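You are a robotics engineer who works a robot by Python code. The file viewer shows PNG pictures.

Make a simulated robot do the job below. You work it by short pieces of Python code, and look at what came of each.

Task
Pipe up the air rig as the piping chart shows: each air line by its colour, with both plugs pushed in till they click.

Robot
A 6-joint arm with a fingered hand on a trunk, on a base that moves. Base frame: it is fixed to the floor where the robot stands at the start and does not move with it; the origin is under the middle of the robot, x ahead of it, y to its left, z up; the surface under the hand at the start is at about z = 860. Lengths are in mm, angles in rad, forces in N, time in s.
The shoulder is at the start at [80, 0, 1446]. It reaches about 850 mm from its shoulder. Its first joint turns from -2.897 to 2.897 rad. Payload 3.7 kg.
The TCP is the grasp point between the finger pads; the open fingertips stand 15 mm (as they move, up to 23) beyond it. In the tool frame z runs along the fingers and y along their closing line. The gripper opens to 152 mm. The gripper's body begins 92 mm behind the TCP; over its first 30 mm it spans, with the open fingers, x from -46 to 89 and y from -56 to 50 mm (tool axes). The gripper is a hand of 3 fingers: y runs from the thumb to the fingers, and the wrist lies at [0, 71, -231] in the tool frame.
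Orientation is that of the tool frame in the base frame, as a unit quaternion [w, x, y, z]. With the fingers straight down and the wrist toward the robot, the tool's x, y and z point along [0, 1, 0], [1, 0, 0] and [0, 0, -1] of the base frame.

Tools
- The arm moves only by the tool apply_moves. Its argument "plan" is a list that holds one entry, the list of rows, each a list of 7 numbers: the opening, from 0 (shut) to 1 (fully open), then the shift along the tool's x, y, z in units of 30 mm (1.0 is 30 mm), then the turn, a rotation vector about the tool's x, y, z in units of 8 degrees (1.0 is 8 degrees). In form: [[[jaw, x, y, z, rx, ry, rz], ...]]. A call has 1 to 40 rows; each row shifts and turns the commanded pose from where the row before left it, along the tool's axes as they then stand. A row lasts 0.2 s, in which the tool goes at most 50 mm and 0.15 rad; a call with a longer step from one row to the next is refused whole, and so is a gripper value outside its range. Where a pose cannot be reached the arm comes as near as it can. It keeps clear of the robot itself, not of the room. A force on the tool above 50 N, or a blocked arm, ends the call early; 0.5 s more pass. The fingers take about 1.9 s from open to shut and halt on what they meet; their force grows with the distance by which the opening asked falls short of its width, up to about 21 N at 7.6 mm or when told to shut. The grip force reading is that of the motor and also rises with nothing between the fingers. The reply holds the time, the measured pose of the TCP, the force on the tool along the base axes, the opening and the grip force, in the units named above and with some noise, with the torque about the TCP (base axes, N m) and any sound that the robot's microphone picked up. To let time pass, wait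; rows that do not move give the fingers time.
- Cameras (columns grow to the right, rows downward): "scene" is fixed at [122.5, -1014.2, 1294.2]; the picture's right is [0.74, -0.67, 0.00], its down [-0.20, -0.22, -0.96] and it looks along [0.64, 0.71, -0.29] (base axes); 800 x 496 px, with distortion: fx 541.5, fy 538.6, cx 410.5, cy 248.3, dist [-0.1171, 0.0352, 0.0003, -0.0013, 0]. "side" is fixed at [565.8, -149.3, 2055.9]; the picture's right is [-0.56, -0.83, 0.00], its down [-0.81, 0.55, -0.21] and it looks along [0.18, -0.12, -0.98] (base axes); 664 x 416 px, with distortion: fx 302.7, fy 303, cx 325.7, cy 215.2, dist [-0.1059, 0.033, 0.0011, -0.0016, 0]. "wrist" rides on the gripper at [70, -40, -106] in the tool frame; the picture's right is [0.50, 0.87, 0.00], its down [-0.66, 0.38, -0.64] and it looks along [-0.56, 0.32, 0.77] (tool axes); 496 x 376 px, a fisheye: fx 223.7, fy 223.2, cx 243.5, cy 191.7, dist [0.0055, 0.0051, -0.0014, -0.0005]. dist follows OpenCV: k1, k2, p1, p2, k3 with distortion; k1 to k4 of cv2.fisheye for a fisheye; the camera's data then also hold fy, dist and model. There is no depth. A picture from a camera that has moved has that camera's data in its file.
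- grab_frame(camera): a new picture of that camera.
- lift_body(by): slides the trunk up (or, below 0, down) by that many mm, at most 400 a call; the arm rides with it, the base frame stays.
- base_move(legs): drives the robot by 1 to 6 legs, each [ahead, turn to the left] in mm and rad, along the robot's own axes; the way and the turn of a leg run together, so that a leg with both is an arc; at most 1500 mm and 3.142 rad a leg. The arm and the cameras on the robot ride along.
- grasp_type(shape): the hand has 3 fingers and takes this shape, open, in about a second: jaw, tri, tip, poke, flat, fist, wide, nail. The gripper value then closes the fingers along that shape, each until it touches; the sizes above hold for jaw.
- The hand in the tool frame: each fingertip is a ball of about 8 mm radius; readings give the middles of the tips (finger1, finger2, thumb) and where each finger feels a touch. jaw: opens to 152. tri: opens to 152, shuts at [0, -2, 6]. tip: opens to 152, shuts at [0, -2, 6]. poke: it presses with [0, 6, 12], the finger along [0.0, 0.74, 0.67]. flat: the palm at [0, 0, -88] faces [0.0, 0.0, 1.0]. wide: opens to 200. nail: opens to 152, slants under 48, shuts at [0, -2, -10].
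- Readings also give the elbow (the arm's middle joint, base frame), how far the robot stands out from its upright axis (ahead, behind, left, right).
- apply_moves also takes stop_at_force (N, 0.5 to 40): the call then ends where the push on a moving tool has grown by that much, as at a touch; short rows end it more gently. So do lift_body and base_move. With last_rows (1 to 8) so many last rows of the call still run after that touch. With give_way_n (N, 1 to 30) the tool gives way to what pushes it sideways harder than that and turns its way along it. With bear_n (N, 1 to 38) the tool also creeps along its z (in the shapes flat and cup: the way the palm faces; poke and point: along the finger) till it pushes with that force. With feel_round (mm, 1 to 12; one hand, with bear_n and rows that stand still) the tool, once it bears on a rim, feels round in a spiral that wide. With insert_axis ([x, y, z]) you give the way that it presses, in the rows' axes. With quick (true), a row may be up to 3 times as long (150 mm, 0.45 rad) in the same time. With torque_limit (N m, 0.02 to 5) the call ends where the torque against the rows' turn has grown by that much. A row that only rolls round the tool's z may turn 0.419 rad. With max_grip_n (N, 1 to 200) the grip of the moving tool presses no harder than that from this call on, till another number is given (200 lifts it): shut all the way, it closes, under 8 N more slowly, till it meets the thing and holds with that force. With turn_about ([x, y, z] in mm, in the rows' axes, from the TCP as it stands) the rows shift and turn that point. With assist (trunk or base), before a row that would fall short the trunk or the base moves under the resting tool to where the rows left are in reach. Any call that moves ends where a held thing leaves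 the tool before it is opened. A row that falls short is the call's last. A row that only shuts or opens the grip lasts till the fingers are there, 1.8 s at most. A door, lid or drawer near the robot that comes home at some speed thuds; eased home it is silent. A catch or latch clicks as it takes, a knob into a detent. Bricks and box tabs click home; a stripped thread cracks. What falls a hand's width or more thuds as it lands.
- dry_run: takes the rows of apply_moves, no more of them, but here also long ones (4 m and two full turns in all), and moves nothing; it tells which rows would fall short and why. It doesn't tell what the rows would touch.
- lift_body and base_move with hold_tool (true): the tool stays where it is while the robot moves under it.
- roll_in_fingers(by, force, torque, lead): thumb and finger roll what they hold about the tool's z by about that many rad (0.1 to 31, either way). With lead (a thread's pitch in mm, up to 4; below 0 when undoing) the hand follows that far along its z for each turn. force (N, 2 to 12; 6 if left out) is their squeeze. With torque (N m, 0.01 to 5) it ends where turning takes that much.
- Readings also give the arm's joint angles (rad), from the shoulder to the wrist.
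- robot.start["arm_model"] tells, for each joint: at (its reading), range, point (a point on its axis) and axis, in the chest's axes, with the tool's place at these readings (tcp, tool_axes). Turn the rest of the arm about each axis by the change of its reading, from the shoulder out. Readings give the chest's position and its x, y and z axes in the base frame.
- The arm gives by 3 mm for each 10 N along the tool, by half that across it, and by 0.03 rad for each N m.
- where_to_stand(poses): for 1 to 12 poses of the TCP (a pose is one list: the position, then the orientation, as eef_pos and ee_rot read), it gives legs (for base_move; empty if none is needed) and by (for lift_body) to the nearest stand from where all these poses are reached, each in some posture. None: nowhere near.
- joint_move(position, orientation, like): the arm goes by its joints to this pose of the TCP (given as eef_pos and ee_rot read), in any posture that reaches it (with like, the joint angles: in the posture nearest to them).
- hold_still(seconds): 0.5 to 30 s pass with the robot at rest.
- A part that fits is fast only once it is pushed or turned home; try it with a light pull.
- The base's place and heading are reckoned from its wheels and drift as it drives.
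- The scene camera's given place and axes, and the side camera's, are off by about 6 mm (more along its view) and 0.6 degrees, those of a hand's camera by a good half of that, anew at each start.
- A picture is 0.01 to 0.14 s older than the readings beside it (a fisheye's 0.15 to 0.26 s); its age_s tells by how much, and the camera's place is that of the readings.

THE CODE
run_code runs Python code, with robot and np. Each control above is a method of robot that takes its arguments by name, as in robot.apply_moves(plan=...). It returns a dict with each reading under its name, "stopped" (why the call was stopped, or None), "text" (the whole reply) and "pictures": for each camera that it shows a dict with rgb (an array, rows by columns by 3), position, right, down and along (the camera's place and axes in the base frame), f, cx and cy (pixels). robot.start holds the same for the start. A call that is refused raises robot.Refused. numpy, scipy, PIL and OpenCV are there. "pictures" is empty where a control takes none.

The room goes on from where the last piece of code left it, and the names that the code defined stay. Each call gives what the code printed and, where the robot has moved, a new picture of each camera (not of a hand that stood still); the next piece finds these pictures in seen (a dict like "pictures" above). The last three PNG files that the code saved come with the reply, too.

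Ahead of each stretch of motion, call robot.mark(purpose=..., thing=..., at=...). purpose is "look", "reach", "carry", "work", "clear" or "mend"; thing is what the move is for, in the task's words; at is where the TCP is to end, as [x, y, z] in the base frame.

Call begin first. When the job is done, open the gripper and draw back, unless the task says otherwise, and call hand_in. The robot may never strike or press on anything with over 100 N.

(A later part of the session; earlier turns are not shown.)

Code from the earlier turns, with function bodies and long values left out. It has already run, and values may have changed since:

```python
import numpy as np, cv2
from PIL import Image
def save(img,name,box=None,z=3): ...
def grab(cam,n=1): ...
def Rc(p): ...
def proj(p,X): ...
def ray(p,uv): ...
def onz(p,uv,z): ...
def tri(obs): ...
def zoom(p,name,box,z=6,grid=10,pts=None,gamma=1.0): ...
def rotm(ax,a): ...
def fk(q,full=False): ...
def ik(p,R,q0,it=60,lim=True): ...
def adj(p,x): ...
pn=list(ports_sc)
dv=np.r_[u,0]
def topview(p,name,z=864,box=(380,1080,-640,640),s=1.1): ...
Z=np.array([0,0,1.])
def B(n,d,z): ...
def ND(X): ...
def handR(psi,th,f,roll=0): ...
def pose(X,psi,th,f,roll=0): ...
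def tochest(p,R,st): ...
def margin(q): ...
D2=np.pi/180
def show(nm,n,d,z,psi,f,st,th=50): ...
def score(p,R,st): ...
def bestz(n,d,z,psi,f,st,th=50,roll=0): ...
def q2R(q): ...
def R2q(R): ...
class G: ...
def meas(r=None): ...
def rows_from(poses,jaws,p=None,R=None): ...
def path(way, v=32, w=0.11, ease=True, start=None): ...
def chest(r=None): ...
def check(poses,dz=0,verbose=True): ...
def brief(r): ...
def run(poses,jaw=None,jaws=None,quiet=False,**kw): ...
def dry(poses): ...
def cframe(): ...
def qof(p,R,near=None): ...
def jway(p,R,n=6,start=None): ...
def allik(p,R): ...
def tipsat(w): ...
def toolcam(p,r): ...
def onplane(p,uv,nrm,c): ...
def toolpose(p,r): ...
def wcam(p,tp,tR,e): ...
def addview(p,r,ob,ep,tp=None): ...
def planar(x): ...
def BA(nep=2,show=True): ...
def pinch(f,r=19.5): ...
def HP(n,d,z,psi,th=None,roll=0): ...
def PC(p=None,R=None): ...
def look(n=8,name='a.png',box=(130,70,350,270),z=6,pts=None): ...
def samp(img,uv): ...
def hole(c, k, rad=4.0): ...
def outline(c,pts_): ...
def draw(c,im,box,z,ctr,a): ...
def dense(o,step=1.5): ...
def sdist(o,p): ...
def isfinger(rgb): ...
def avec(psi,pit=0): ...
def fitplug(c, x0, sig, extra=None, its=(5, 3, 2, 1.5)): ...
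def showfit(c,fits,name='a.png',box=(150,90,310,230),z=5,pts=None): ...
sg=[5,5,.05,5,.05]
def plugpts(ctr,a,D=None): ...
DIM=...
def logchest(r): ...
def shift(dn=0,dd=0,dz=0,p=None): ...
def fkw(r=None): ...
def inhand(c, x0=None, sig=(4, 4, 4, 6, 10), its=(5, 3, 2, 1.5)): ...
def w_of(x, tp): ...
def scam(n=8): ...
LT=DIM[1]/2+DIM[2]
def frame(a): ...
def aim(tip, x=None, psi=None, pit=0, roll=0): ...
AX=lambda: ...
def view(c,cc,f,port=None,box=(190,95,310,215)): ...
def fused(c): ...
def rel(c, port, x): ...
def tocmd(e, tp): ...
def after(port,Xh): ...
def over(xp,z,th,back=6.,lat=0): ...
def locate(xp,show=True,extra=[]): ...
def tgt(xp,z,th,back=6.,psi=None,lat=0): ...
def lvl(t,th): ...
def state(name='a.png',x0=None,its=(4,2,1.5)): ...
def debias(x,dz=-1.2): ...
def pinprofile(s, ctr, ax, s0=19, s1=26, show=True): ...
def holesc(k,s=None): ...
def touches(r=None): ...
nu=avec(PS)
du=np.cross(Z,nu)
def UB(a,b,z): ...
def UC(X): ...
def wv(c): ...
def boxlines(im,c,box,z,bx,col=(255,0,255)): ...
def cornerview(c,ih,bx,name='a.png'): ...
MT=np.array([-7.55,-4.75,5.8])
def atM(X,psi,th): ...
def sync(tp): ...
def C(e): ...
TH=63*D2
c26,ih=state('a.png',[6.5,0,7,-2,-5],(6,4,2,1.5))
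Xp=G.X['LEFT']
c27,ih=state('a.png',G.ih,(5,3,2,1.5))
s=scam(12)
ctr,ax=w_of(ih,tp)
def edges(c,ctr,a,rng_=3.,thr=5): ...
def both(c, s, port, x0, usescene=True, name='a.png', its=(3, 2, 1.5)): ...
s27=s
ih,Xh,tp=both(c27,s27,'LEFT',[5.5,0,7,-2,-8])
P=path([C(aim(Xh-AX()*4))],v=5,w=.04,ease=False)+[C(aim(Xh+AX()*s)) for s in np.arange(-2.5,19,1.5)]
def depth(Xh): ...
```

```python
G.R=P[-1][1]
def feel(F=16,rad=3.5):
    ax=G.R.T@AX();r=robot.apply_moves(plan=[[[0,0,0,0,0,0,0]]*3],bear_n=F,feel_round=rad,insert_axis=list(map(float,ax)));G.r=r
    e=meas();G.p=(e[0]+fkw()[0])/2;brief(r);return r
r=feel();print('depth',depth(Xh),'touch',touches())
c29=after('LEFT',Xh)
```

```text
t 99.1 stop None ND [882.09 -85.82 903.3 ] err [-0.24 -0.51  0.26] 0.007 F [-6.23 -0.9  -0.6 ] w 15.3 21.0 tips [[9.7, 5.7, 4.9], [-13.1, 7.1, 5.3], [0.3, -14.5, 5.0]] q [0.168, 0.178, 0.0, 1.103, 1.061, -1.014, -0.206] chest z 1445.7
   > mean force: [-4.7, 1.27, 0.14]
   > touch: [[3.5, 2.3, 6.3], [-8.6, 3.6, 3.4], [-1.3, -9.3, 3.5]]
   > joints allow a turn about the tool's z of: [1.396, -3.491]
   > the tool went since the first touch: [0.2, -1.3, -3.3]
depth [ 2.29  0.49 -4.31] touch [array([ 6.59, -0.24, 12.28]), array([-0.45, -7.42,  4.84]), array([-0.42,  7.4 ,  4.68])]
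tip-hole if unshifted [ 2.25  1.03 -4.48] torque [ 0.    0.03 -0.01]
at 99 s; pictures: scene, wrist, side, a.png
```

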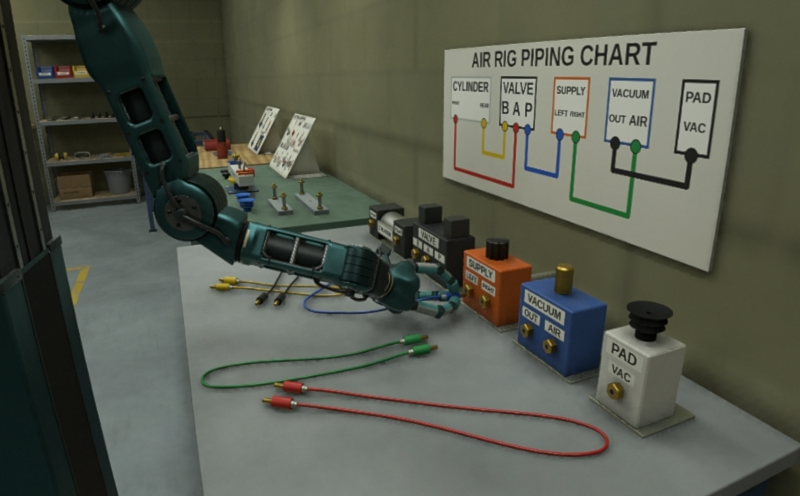

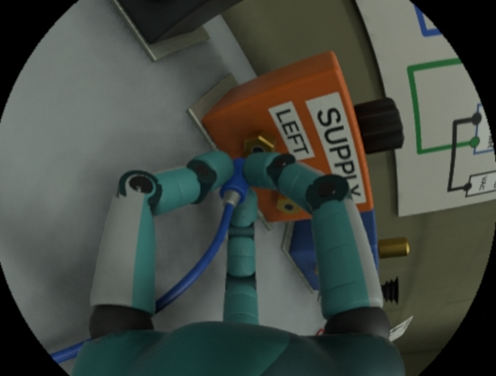

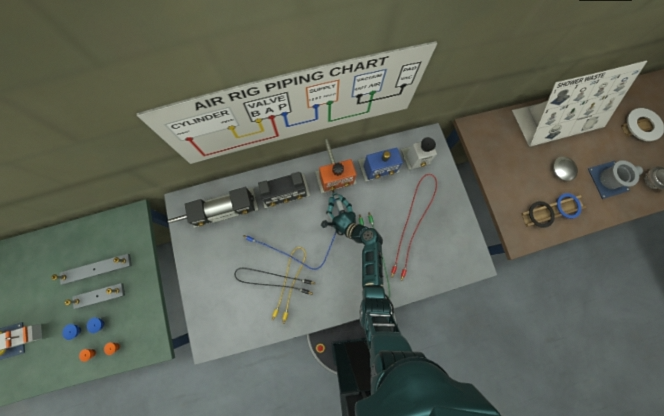

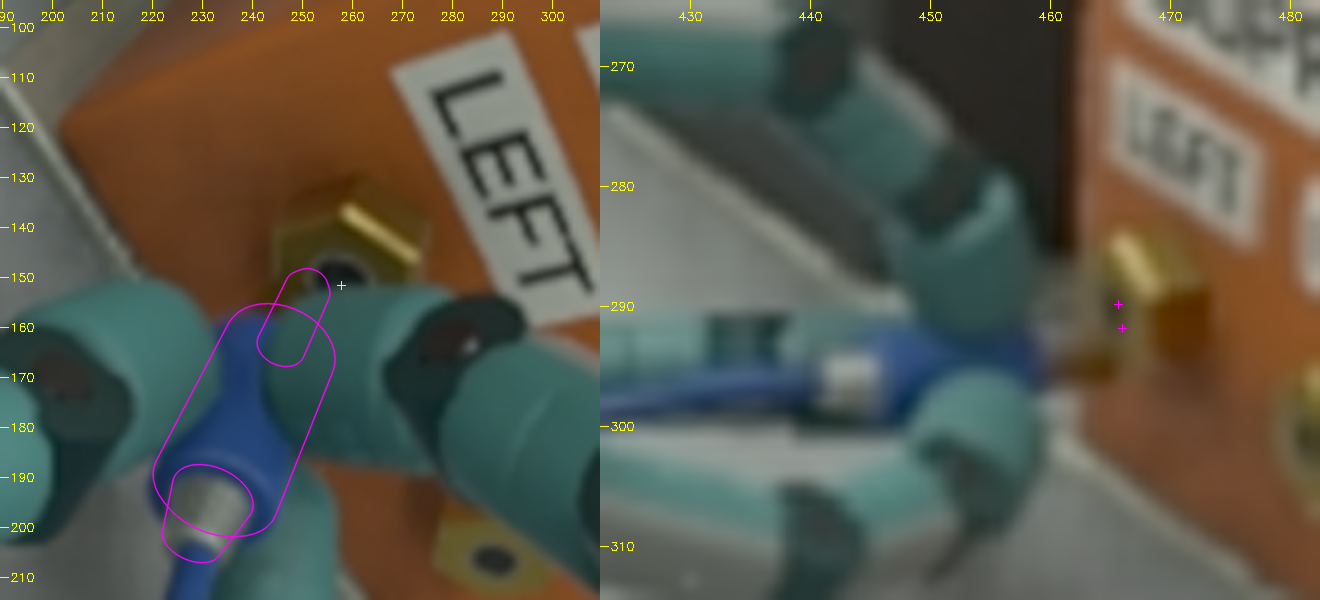

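```python
cc,f=inhand(c29,[4.5,-.3,6.5,-3,-14],its=(4,3,2,1.5));G.ih=f[0].copy();tp=fused(c29);ctr,ax=w_of(G.ih,tp);print(UC(ctr+ax*LT)-UC(Xh))
G.p=tp[0];sync(tp)
robot.mark(purpose='mend',thing='blue air line plug',at=list(map(float,aim(Xh-AX()*10)[0])))
P=path([shift(-5,0,0),C(aim(Xh-AX()*11))],v=5,w=.04);check(P)
r=run(P)
c30=look(16,name=None);s30=scam(16);ih,Xh,tp=both(c30,s30,'LEFT',G.ih)
zoom(c30,'b.png',(210,115,295,215),9,gamma=.55,grid=5)
```

```text
in hand [  3.82  -0.24   6.33  -2.   -13.32] +- [0.51 0.43 0.55 0.75 0.71] tip [33.06 -1.26 -0.59] mid [0.31 0.   2.49]
[ 0.52  1.73 -7.18]
rows 6 min margin 0.99 min elbow z 1112.0 max dq 0.05 end [   0.19    0.13    1.11    1.16   -0.98   -0.33    1.03 1112.05]
t 100.8 stop None ND [875.07 -86.24 908.2 ] err [ 4.67 -0.15  0.75] 0.01 F [ 0.6   0.09 -0.7 ] w 15.0 14.5 tips [[9.7, 5.7, 4.9], [-13.1, 7.1, 5.3], [0.3, -14.5, 5.0]] q [0.183, 0.141, 0.0, 1.112, 1.145, -0.986, -0.311] chest z 1445.4
   > touch: [[4.3, 1.7, 5.8], [-8.6, 4.5, 5.0], [-1.1, -8.8, 4.8]]
   > joints allow a turn about the tool's z of: [1.222, -3.491]
hole (np.float64(1.25), np.float64(0.25)) 225 wrist only [  4.44  -0.23   6.12  -0.95 -13.46] scene dz -2.4 -2.3 
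final [  5.16  -0.89   5.16  -2.17 -15.07] [0.5  0.43 0.52 0.85 0.82] tip-hole [-6.42 -0.66 -1.99] yaw,pitch [ 0.2 -1.9]
at 101 s; pictures: scene, wrist, side, a.png, b.png
```

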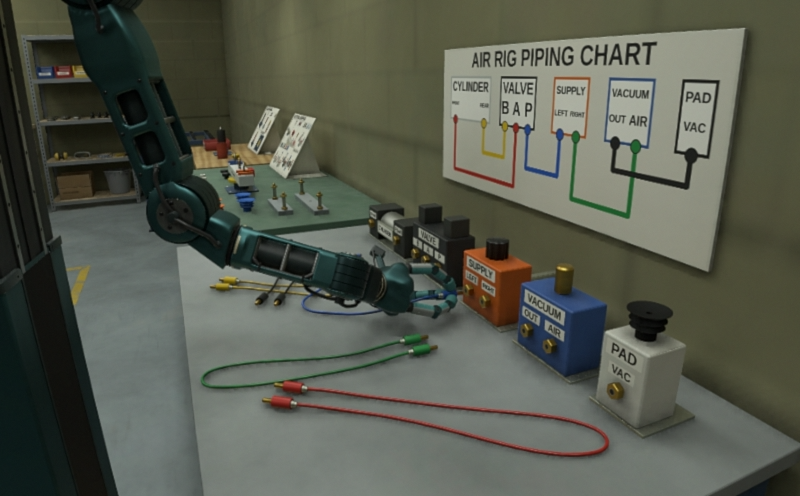

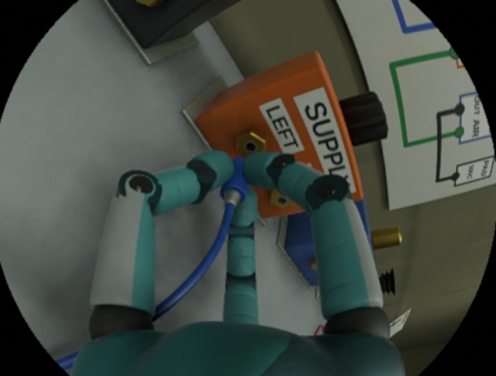

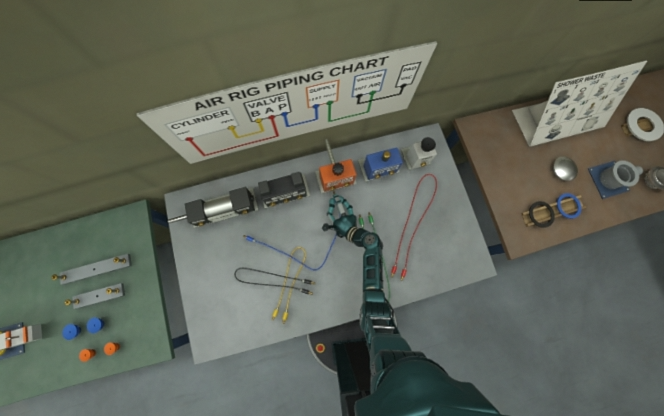

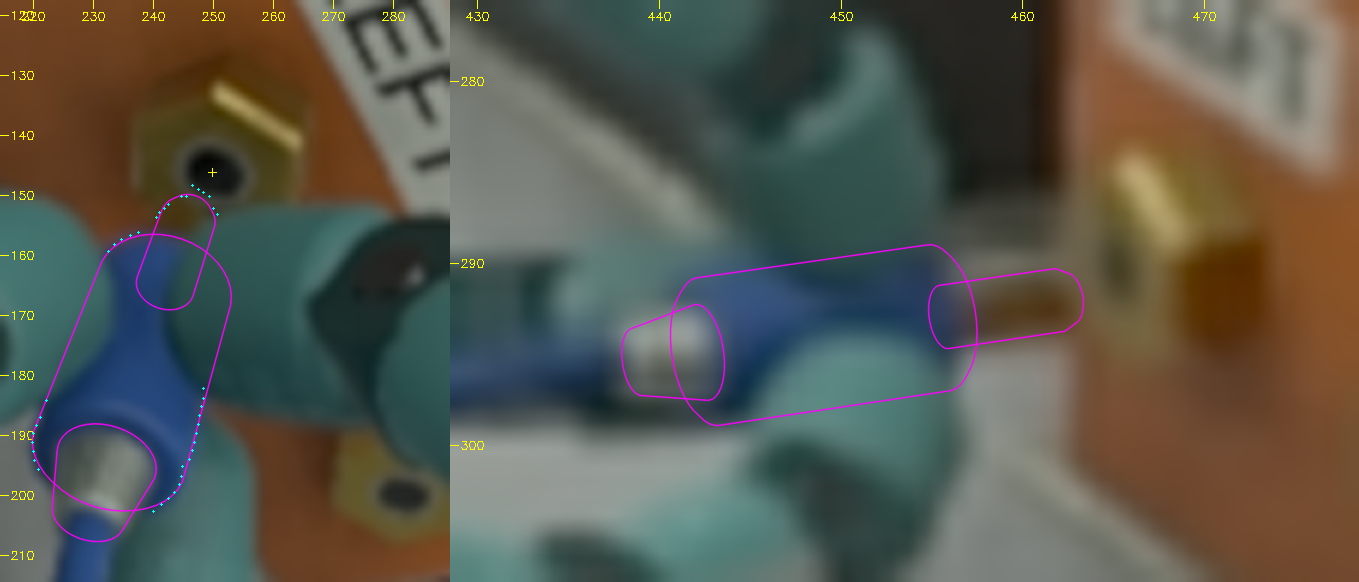

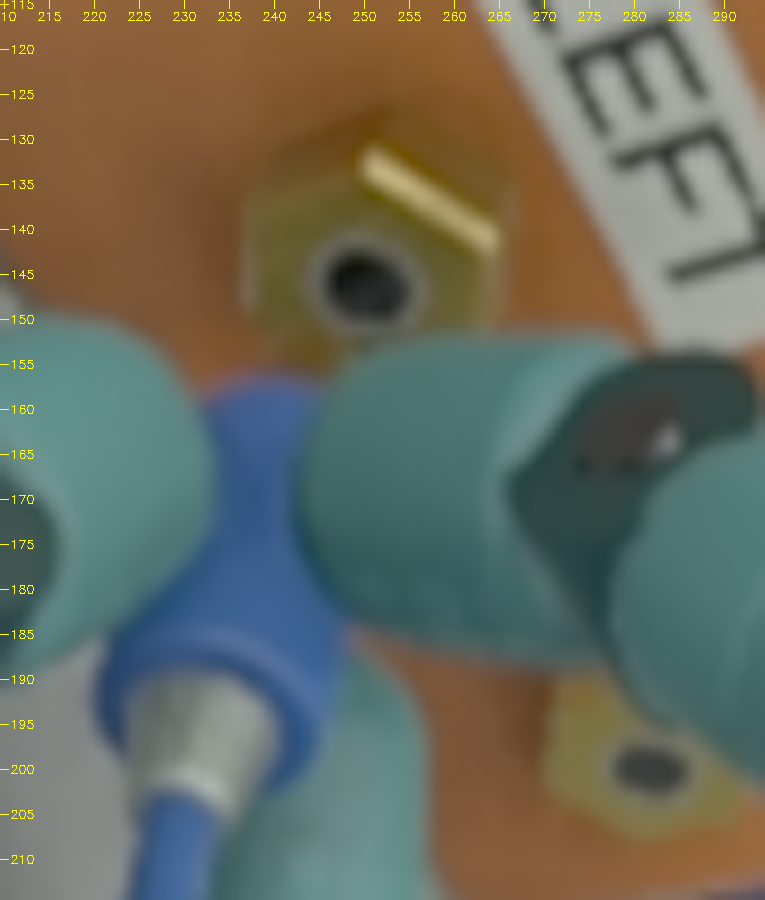

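```python
G.ih=ih.copy();sync(tp)
P=path([C(aim(Xh-AX()*2.5))],v=3,w=.03,ease=False);P+=[P[-1]]*2
r=run(P);print('depth',depth(Xh))
c31=look(16,name=None);s31=scam(16);ih2,Xh2,tp=both(c31,s31,'LEFT',G.ih,its=(1.5,));print(UC(Xh2)-UC(Xh))
box=(444,279,476,301)
Image.fromarray(np.hstack([zoom(c31,None,(228,125,278,175),12,gamma=.5,grid=5),zoom(s31,None,(450,280,475,300),30,gamma=.6,grid=5)])).save('b.png')
```

```text
t 102.1 stop None ND [876.43 -86.85 908.7 ] err [ 2.28 -1.58  0.5 ] 0.01 F [-1.17 -0.6  -0.5 ] w 15.1 15.0 tips [[9.7, 5.7, 4.9], [-13.1, 7.1, 5.3], [0.3, -14.5, 5.0]] q [0.18, 0.148, 0.0, 1.079, 1.194, -0.956, -0.374] chest z 1445.4
   > mean force: [0.15, -0.19, -0.36]
   > touch: [[4.4, 2.8, 6.2], [-8.3, 4.0, 5.1], [-0.6, -8.8, 4.1]]
   > joints allow a turn about the tool's z of: [1.047, -3.316]
depth [-3.69 -2.16  0.72]
hole (np.float64(0.75), np.float64(1.0)) 218 wrist only [  4.46  -0.32   5.75  -2.15 -15.85] scene dz -1.2 -0.6 
final [  4.55  -0.5    5.2   -0.92 -16.91] [0.46 0.41 0.51 0.72 0.63] tip-hole [-4.44 -0.68 -1.27] yaw,pitch [ 0.9 -1.8]
[ 0.08 -0.55  0.72]
at 102 s; pictures: scene, wrist, side, a.png, b.png
```

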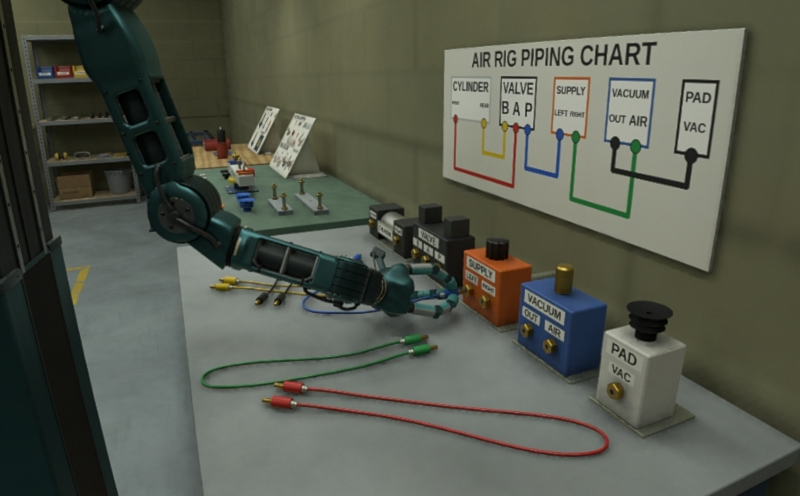

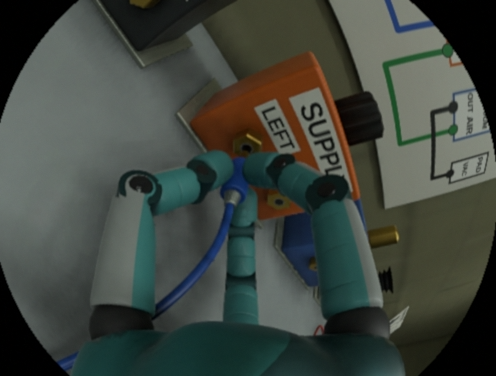

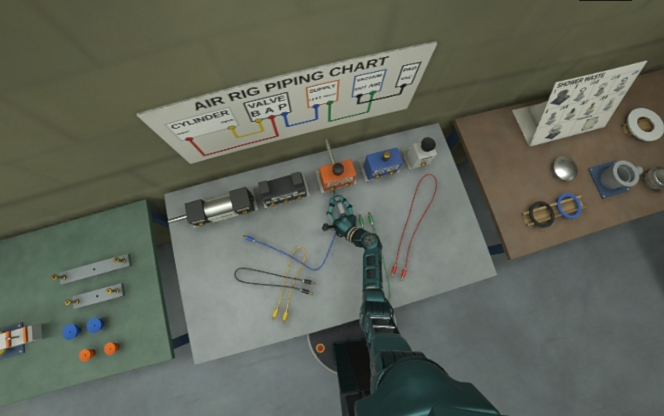

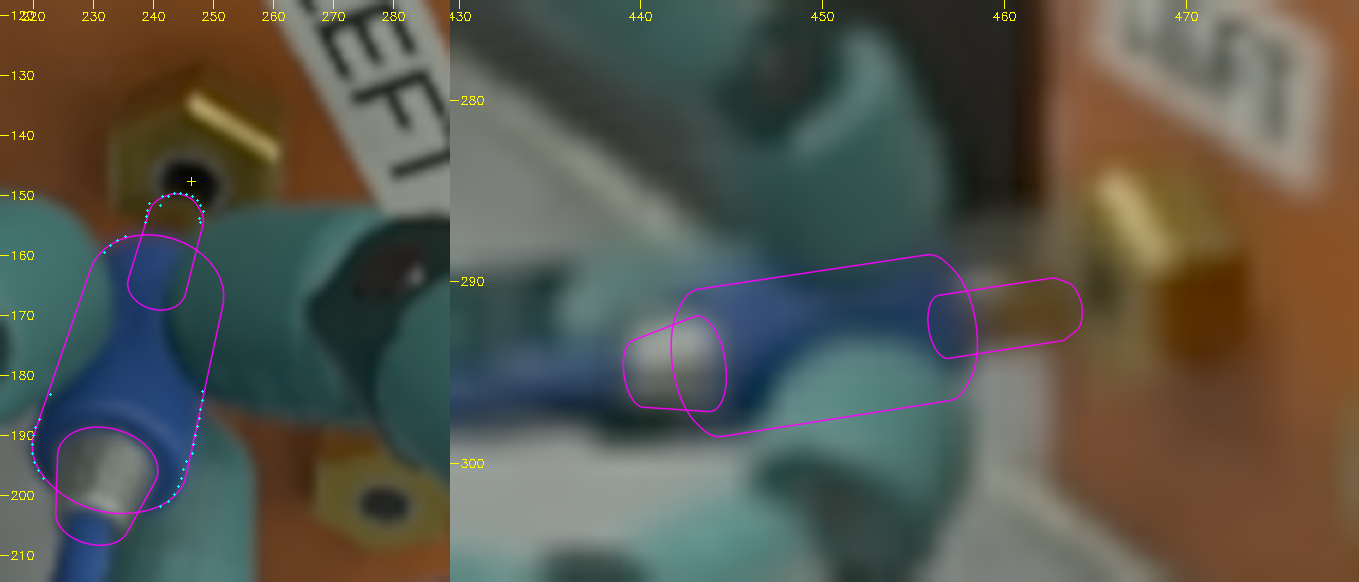

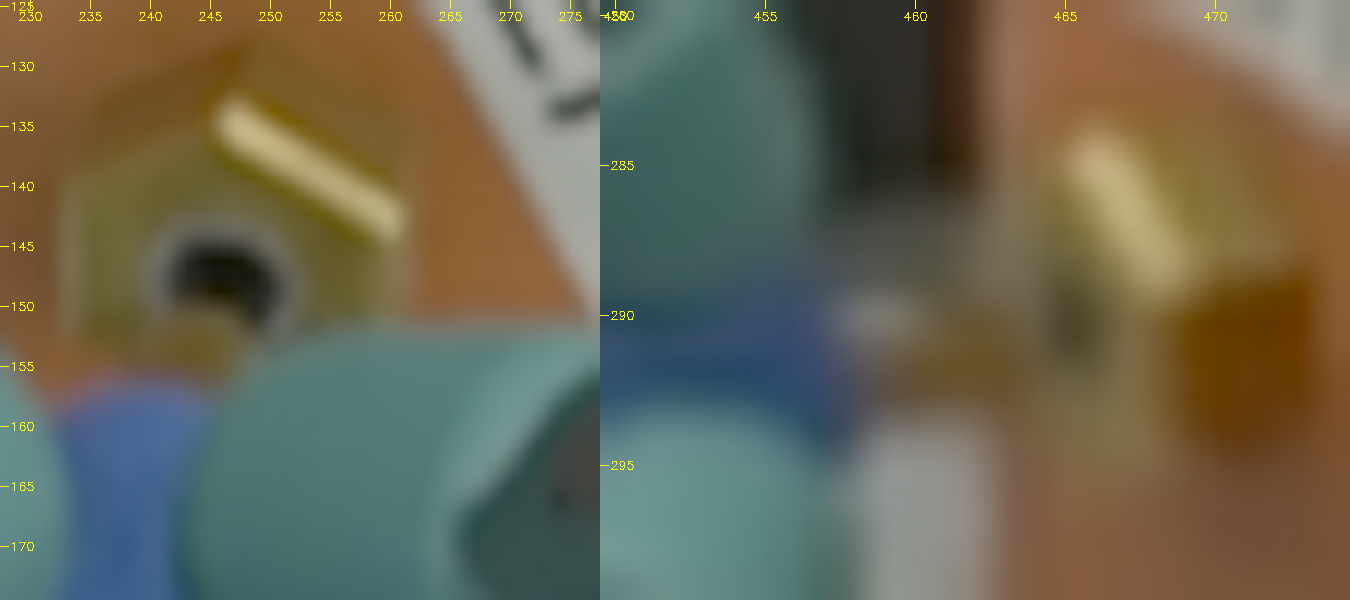

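```python
G.ih=ih2.copy();Xh=Xh2-Z*.3;sync(tp)
P=[shift(1.5,.6,.8),shift(3,.8,1.5),shift(4,.8,1.5),shift(5,.8,1.5),shift(6,.8,1.5),shift(7,.8,1.5),shift(8,.8,1.5)]
r=run(P,stop_at_force=4);G.R=P[-1][1];print('depth',depth(Xh))
c32=look(8,name=None);s32=scam(8)
Image.fromarray(np.hstack([zoom(c32,None,(228,125,278,175),12,gamma=.5,grid=5),zoom(s32,None,(450,280,475,300),30,gamma=.6,grid=5)])).save('b.png')
```

```text
t 104.0 stop None ND [884.66 -85.29 910.6 ] err [ 2.5  -0.82  0.9 ] 0.01 F [-2.22 -1.26  1.2 ] w 14.9 19.2 tips [[9.7, 5.7, 4.9], [-13.1, 7.1, 5.3], [0.3, -14.5, 5.0]] q [0.164, 0.171, 0.0, 1.047, 1.201, -0.939, -0.372] chest z 1445.8
   > touch: [[4.1, 2.2, 6.4], [-8.8, 4.2, 4.9], [-0.8, -8.6, 3.5]]
   > joints allow a turn about the tool's z of: [0.873, -3.316]
depth [ 3.55  1.37 -0.25]
at 104 s; pictures: scene, wrist, side, b.png
```

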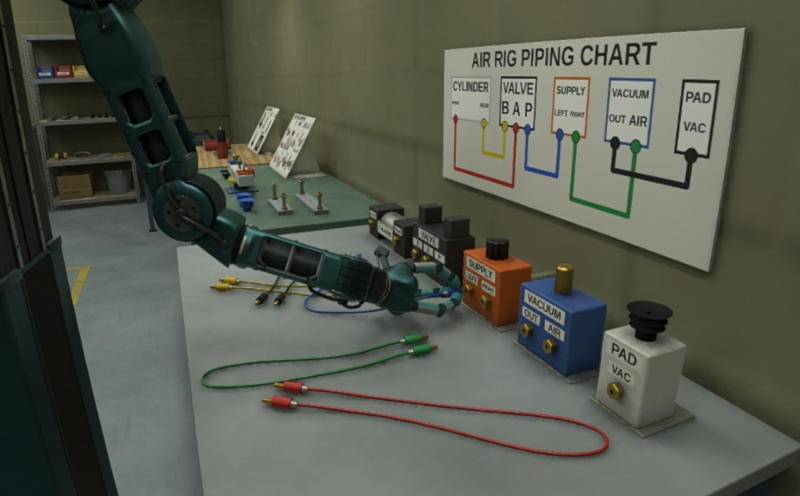

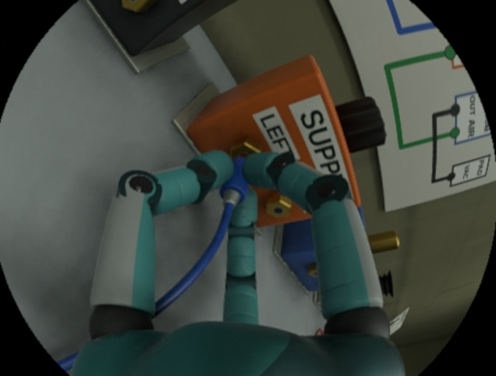

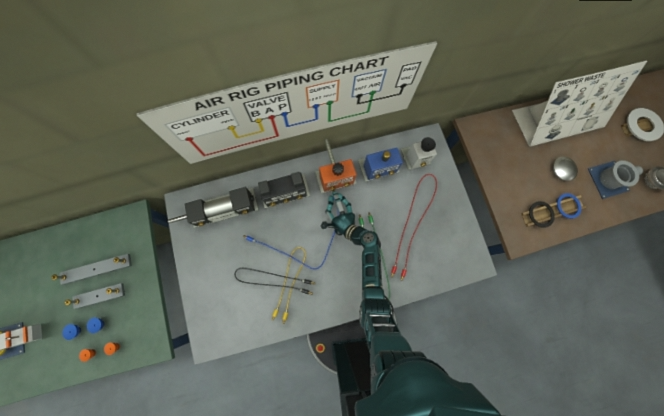

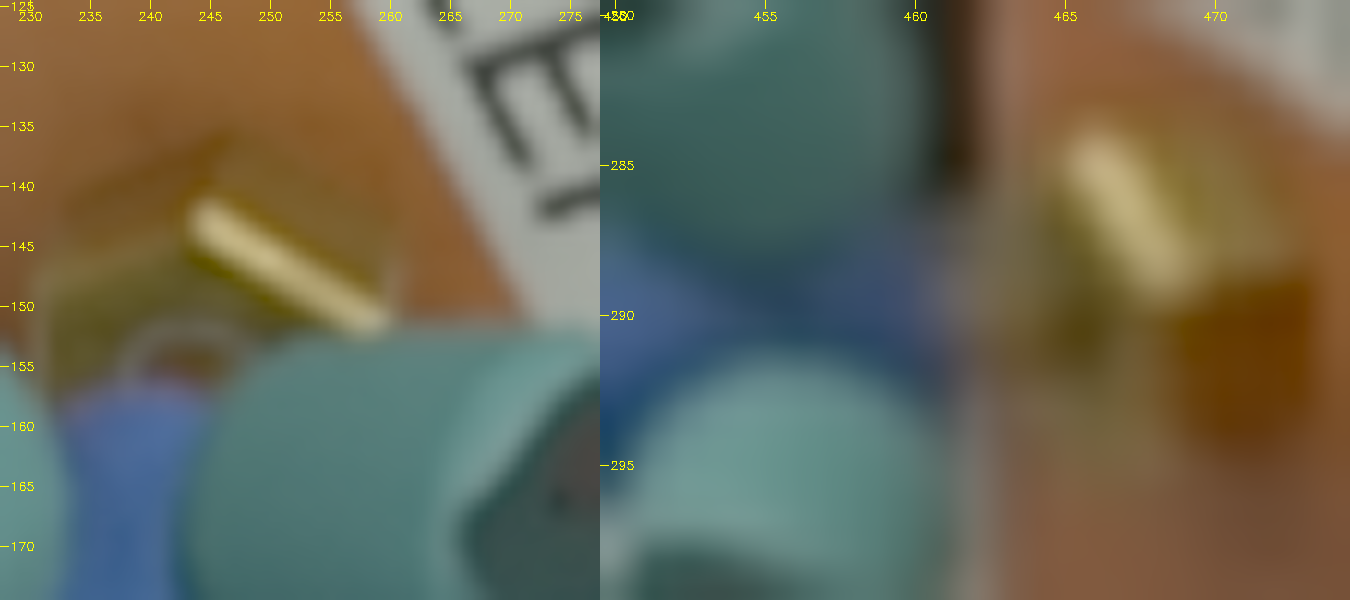

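```python
import inspect
print(G.r['text'])
robot.mark(purpose='work',thing='blue plug into SUPPLY LEFT',at=list(map(float,G.p+AX()*15)))
p0=G.p.copy()
r=run([(p0+AX()*1.5*i,G.R) for i in range(1,12)],stop_at_force=20)
print(r['text'])
print('moved',UC(meas()[0])-UC(p0),'depth',depth(Xh))
c=after('LEFT',Xh)
```

```text
t: 104.0
eef_pos: [813.2, -358.6, 910.6]
ee_rot: [0.25, 0.771, 0.096, 0.578]
force: [-2.5, -0.5, 1.2]
wrist_torque: [-0.06, 0.0, -0.04]
grip_width: 14.9
grip_force: 19.2
shape: jaw
fingertips: [[9.7, 5.7, 4.9], [-13.1, 7.1, 5.3], [0.3, -14.5, 5.0]]
touch: [[4.1, 2.2, 6.4], [-8.8, 4.2, 4.9], [-0.8, -8.6, 3.5]]
joint angles: [0.164, 0.171, 0.0, 1.047, 1.201, -0.939, -0.372]
elbow: [399.3, -218.5, 1118.5]
joints allow a turn about the tool's z of: [0.873, -3.316]
trunk travel left (down, up): [-806.0, 34.0]
robot x, y, heading: [253.0, -123.9, -0.465]
stands out: [625.0, 268.0, 304.0, 304.0]
chest position: [251.3, -127.9, 1445.8]
chest axes: [[0.8933, -0.4495, 0.0004], [0.4495, 0.8933, 0.0002], [-0.0004, 0.0, 1.0]]
t 106.7 stop None ND [894.59 -84.74 909.5 ] err [-4.07 -0.38 -0.2 ] 0.013 F [-12.43  -1.27   2.2 ] w 15.5 20.8 tips [[7.1, 4.5, 4.9], [-13.1, 7.1, 5.3], [0.3, -14.5, 5.0]] q [0.155, 0.213, 0.0, 0.984, 1.213, -0.927, -0.391] chest z 1445.8
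   > touch: [[4.5, 2.2, 6.3], [-9.2, 5.1, 4.7], [-1.1, -8.7, 4.5]]
   > joints allow a turn about the tool's z of: [0.698, -3.142]
t: 106.7
eef_pos: [822.8, -361.2, 909.5]
ee_rot: [0.25, 0.772, 0.096, 0.577]
force: [-12.2, 2.7, 2.2]
wrist_torque: [0.01, -0.02, -0.04]
grip_width: 15.5
grip_force: 20.8
shape: jaw
fingertips: [[7.1, 4.5, 4.9], [-13.1, 7.1, 5.3], [0.3, -14.5, 5.0]]
touch: [[4.5, 2.2, 6.3], [-9.2, 5.1, 4.7], [-1.1, -8.7, 4.5]]
joint angles: [0.155, 0.213, 0.0, 0.984, 1.213, -0.927, -0.391]
elbow: [407.9, -224.6, 1121.2]
joints allow a turn about the tool's z of: [0.698, -3.142]
trunk travel left (down, up): [-806.0, 34.0]
robot x, y, heading: [252.9, -123.8, -0.465]
stands out: [633.0, 268.0, 304.0, 304.0]
chest position: [248.4, -126.4, 1445.8]
chest axes: [[0.8933, -0.4494, 0.0026], [0.4494, 0.8933, 0.0006], [-0.0026, 0.0006, 1.0]]
moved [12.43 -0.36 -0.2 ] depth [14.03  1.77 -1.57]
tip-hole if unshifted [13.6   2.27 -1.59] torque [ 0.02 -0.02 -0.04]
at 107 s; pictures: scene, wrist, side, a.png
```

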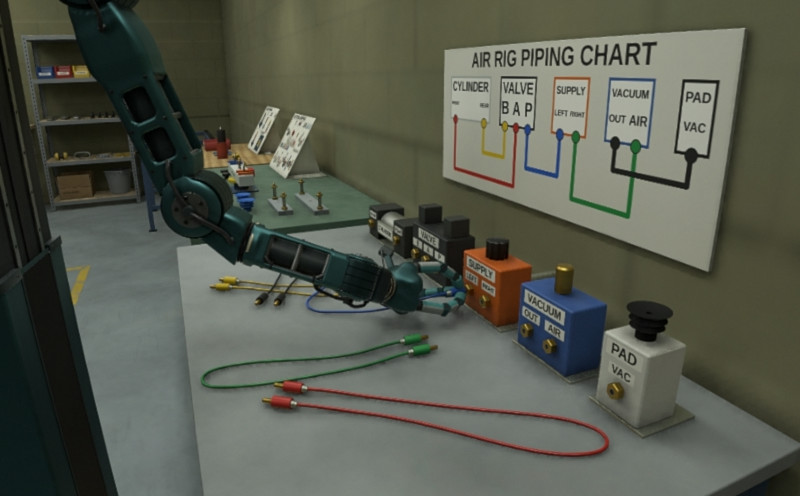

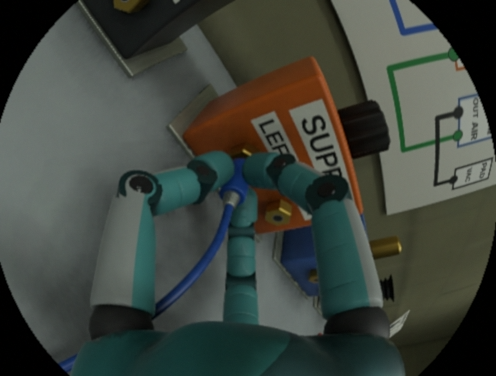

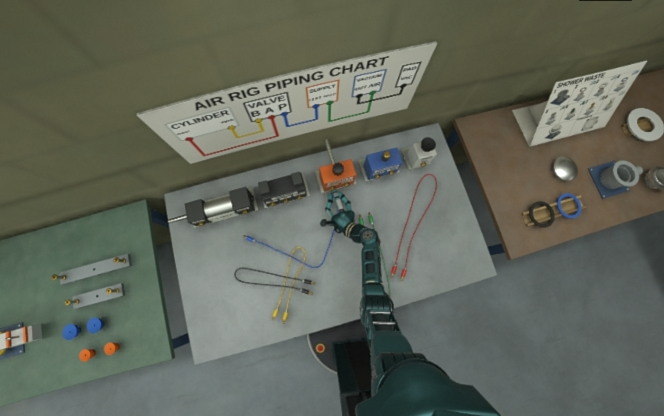

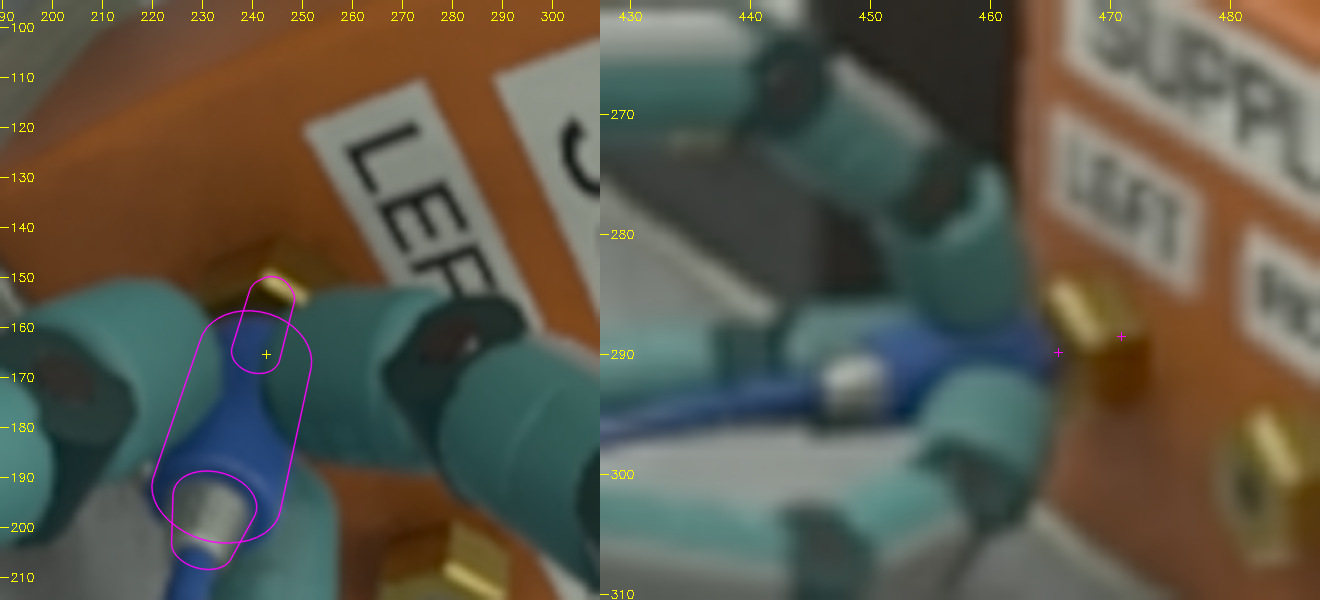

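```python
p0=G.p.copy();m0=meas()[0]
r=run([(p0+AX()*1.0*i,G.R) for i in range(1,8)],stop_at_force=13)
print(r['text'][-400:])
print('moved',UC(meas()[0])-UC(m0),'depth',depth(Xh))
c=after('LEFT',Xh)
```

```text
t 108.4 stop None ND [899.23 -86.05 910.3 ] err [-6.42 -1.74  0.6 ] 0.009 F [-16.99  -3.4    2.5 ] w 16.0 21.4 tips [[7.5, 4.8, 5.3], [-13.1, 7.1, 5.3], [0.3, -14.5, 5.0]] q [0.148, 0.234, 0.0, 0.951, 1.225, -0.915, -0.405] chest z 1445.3
   > touch: [[3.7, 1.8, 5.9], [-9.5, 4.0, 3.4], [-1.0, -8.8, 3.1]]
   > joints allow a turn about the tool's z of: [0.698, -2.967]
   > heard: snap
4, 0.0, 0.951, 1.225, -0.915, -0.405]
elbow: [414.9, -229.1, 1122.4]
joints allow a turn about the tool's z of: [0.698, -2.967]
trunk travel left (down, up): [-806.0, 34.0]
robot x, y, heading: [252.9, -123.8, -0.465]
stands out: [638.0, 268.0, 304.0, 304.0]
chest position: [249.1, -127.7, 1445.3]
chest axes: [[0.8932, -0.4496, 0.0033], [0.4496, 0.8932, 0.0014], [-0.0036, 0.0002, 1.0]]
heard: snap
moved [ 4.64 -1.34  0.8 ] depth [19.39  1.26 -1.02]
tip-hole if unshifted [19.36  2.1  -1.42] torque [ 0.   -0.01 -0.04]
at 108 s; pictures: scene, wrist, side, a.png
```

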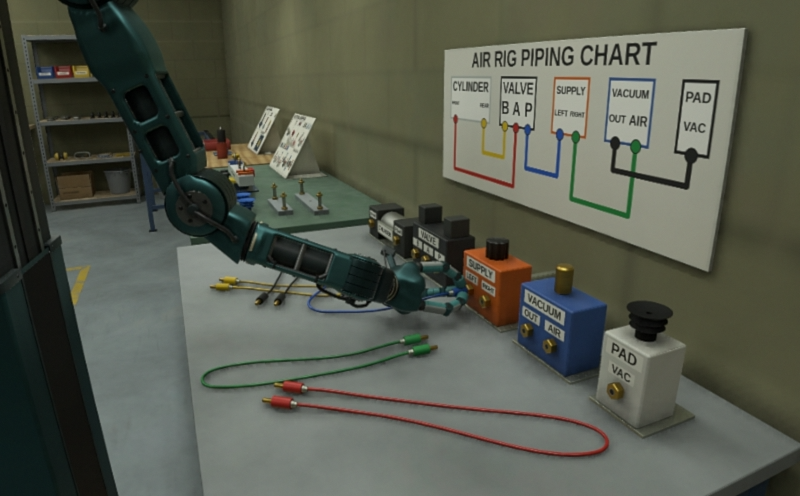

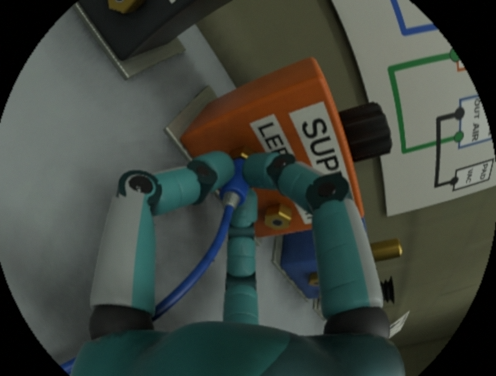

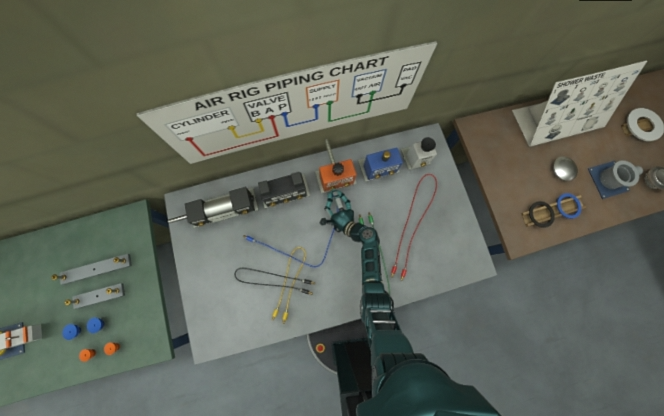

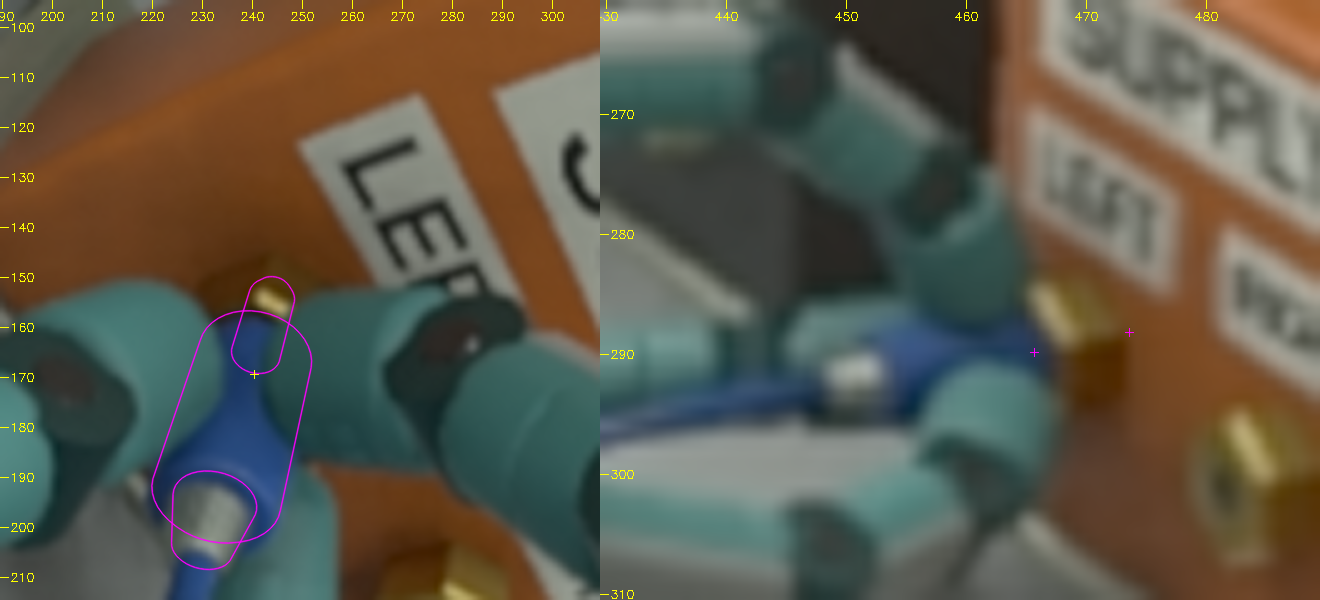

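```python
robot.mark(purpose='work',thing='light pull on the blue plug in SUPPLY LEFT',at=list(map(float,G.p-AX()*14)))
p0=G.p.copy();m0=meas()[0]
r=run([(p0-AX()*2.0*i,G.R) for i in range(1,8)]+[(p0-AX()*14,G.R)]*2)
print('moved',UC(meas()[0])-UC(m0),'depth',depth(Xh))
c=after('LEFT',Xh);s=scam();G.cal_seated=(c,s)
print(ND(fused(c)[0]),ND(fkw()[0]))
```

```text
t 110.3 stop None ND [897.14 -86.11 910.5 ] err [ 5.49 -1.7   0.8 ] 0.007 F [ 1.83 -2.98 -3.3 ] w 15.7 21.2 tips [[7.5, 4.8, 5.3], [-13.1, 7.1, 5.3], [0.3, -14.5, 5.0]] q [0.154, 0.211, 0.0, 0.99, 1.216, -0.92, -0.394] chest z 1446.5
   > mean force: [0.02, -3.35, -2.66]
   > touch: [[4.4, 1.6, 5.2], [-9.1, 4.2, 5.4], [-0.4, -8.7, 3.7]]
   > joints allow a turn about the tool's z of: [0.873, -3.142]
moved [-2.09 -0.04  0.2 ] depth [15.83  0.4   0.33]
tip-hole if unshifted [15.83  1.06 -0.23] torque [ 0.01  0.03 -0.06]
[896.97 -84.76 909.77] [896.78 -84.46 910.17]
at 110 s; pictures: scene, wrist, side, a.png
```

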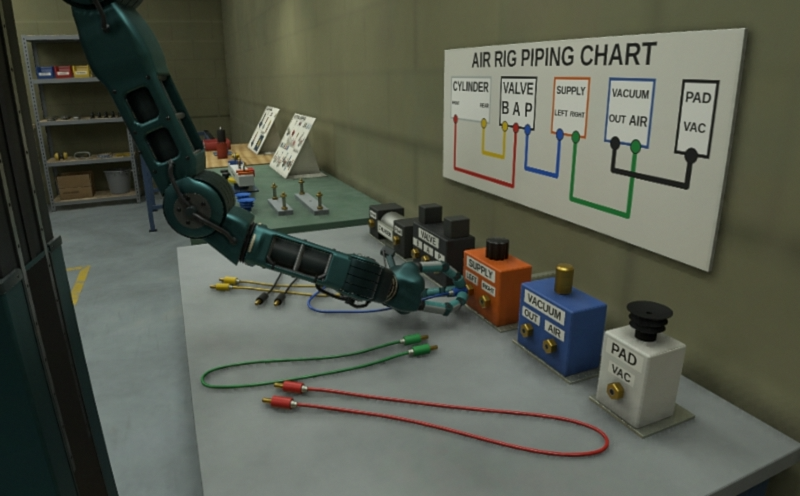

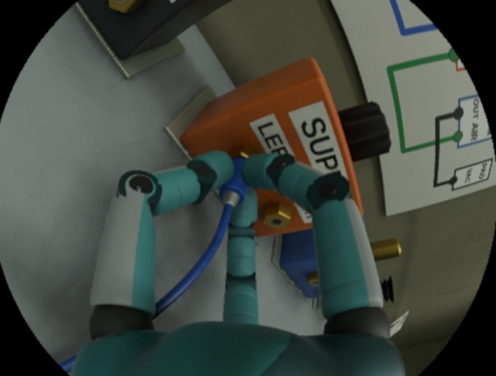

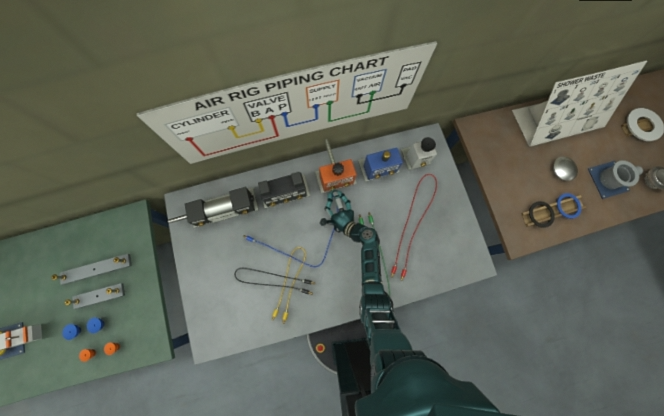

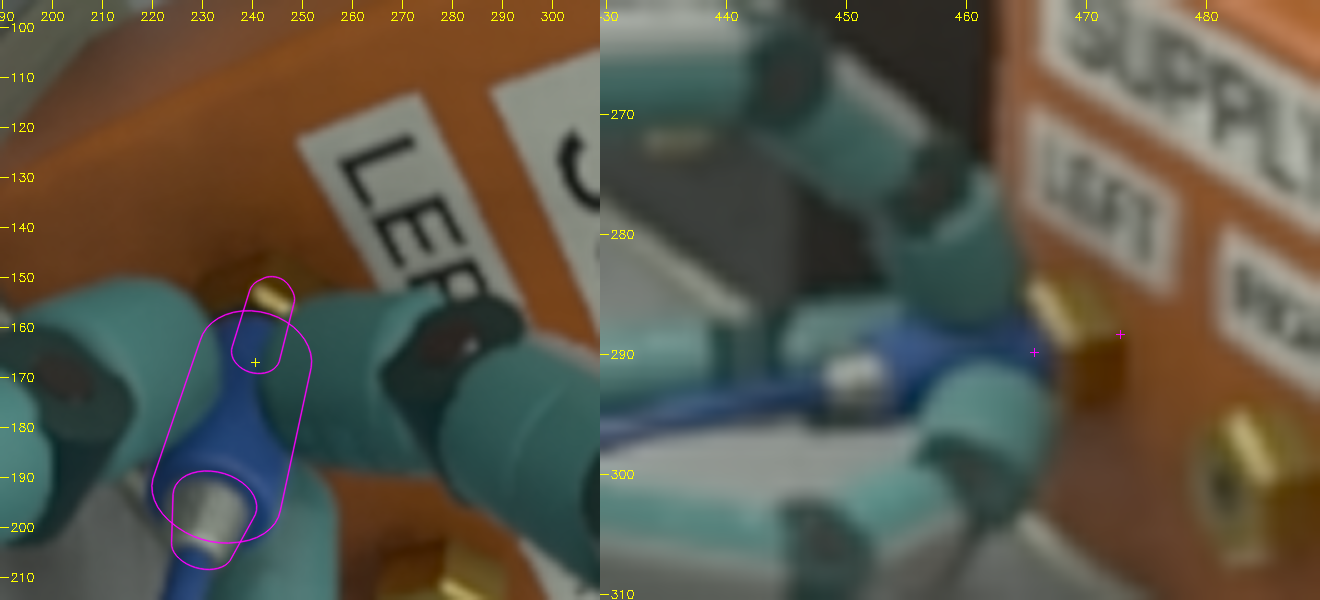

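```python
p0=G.p.copy();m0=meas()[0]
r=run([(p0-AX()*2.5*i,G.R) for i in range(1,3)]+[(p0-AX()*5,G.R)]*2)
print('moved',UC(meas()[0])-UC(m0),'depth',depth(Xh))
print(G.SD.keys() if hasattr(G.SD,'keys') else G.SD)
print([k for k in vars(G)], sg, DIM, MT)
```

```text
t 111.2 stop None ND [896.77 -84.97 910.1 ] err [10.11 -0.53  0.4 ] 0.004 F [10.62 -1.23 -3.1 ] w 15.3 21.0 tips [[7.5, 4.8, 5.3], [-13.1, 7.1, 5.3], [0.3, -14.5, 5.0]] q [0.157, 0.204, 0.0, 1.0, 1.216, -0.923, -0.396] chest z 1445.7
   > mean force: [8.21, -3.66, -2.84]
   > touch: [[3.2, 1.4, 4.3], [-8.8, 4.5, 5.6], [-1.0, -9.2, 4.3]]
   > joints allow a turn about the tool's z of: [0.873, -3.142]
moved [-0.37  1.14 -0.4 ] depth [14.72  0.82  0.56]
dict_keys(['position', 'right', 'down', 'along', 'f', 'cx', 'cy', 'fy', 'dist', 'model', 'age_s', 'rgb', 'rgbf', 'r'])
['__module__', '__firstlineno__', '__static_attributes__', '__dict__', '__weakref__', '__doc__', 'r', 'p', 'R', 'jaw', 'X', 'we', 'SC', 'SD', 'vc', 'zp', 'sdX', 'psi', 'ch', 'chest', 'head', 'ih', 'off', 'offR', 'cal_seated'] [5, 5, 0.05, 5, 0.05] [ 7.73 28.54 15.79  3.35] [-7.55 -4.75  5.8 ]
at 111 s; pictures: scene, wrist, side
```

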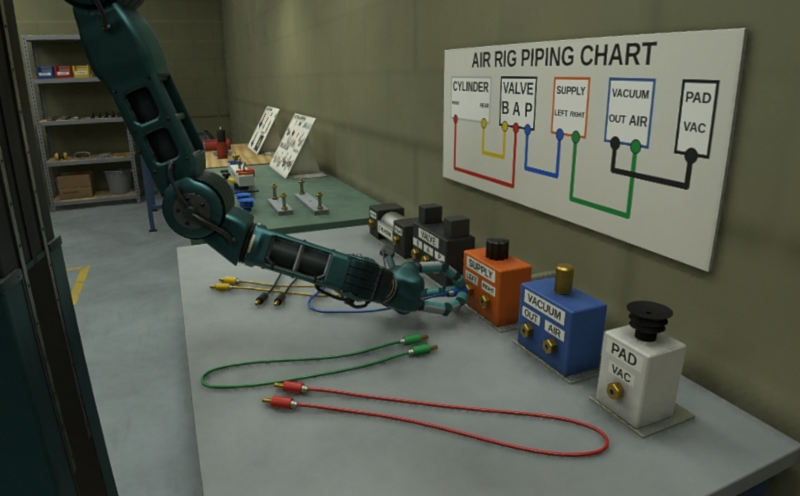

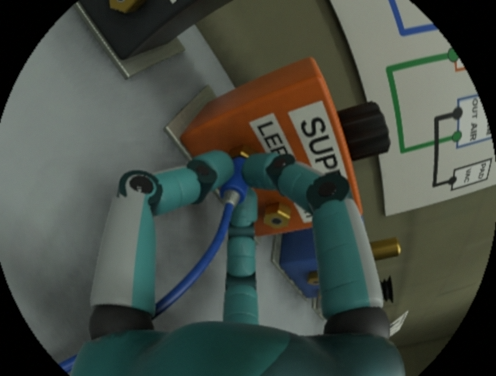

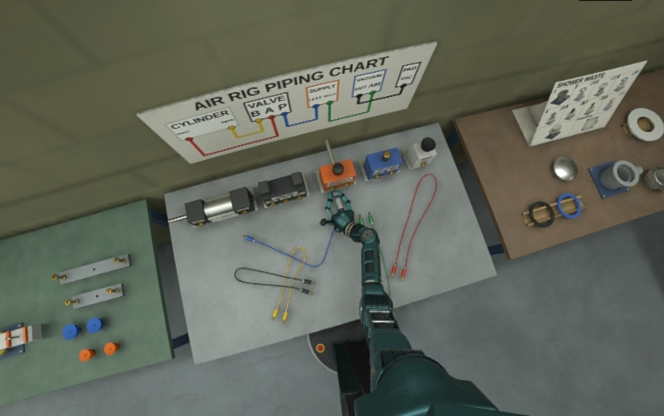

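```python
def sdcam(n=12):
    s=grab('side',n);c=dict(G.SD);c['rgbf']=s['rgbf'];c['rgb']=s['rgb'];return c
sd=sdcam()
topview(sd,'a.png',z=867,box=(420,1000,-340,560),s=1.4)
topview(sd,'b.png',z=867,box=(730,880,180,360),s=5)
print(ND(G.X['P']),UC(G.X['P']))
```

```text
[916.74  48.57 904.17] [  0.07 134.57 904.17]
at 111 s; pictures: a.png, b.png
```

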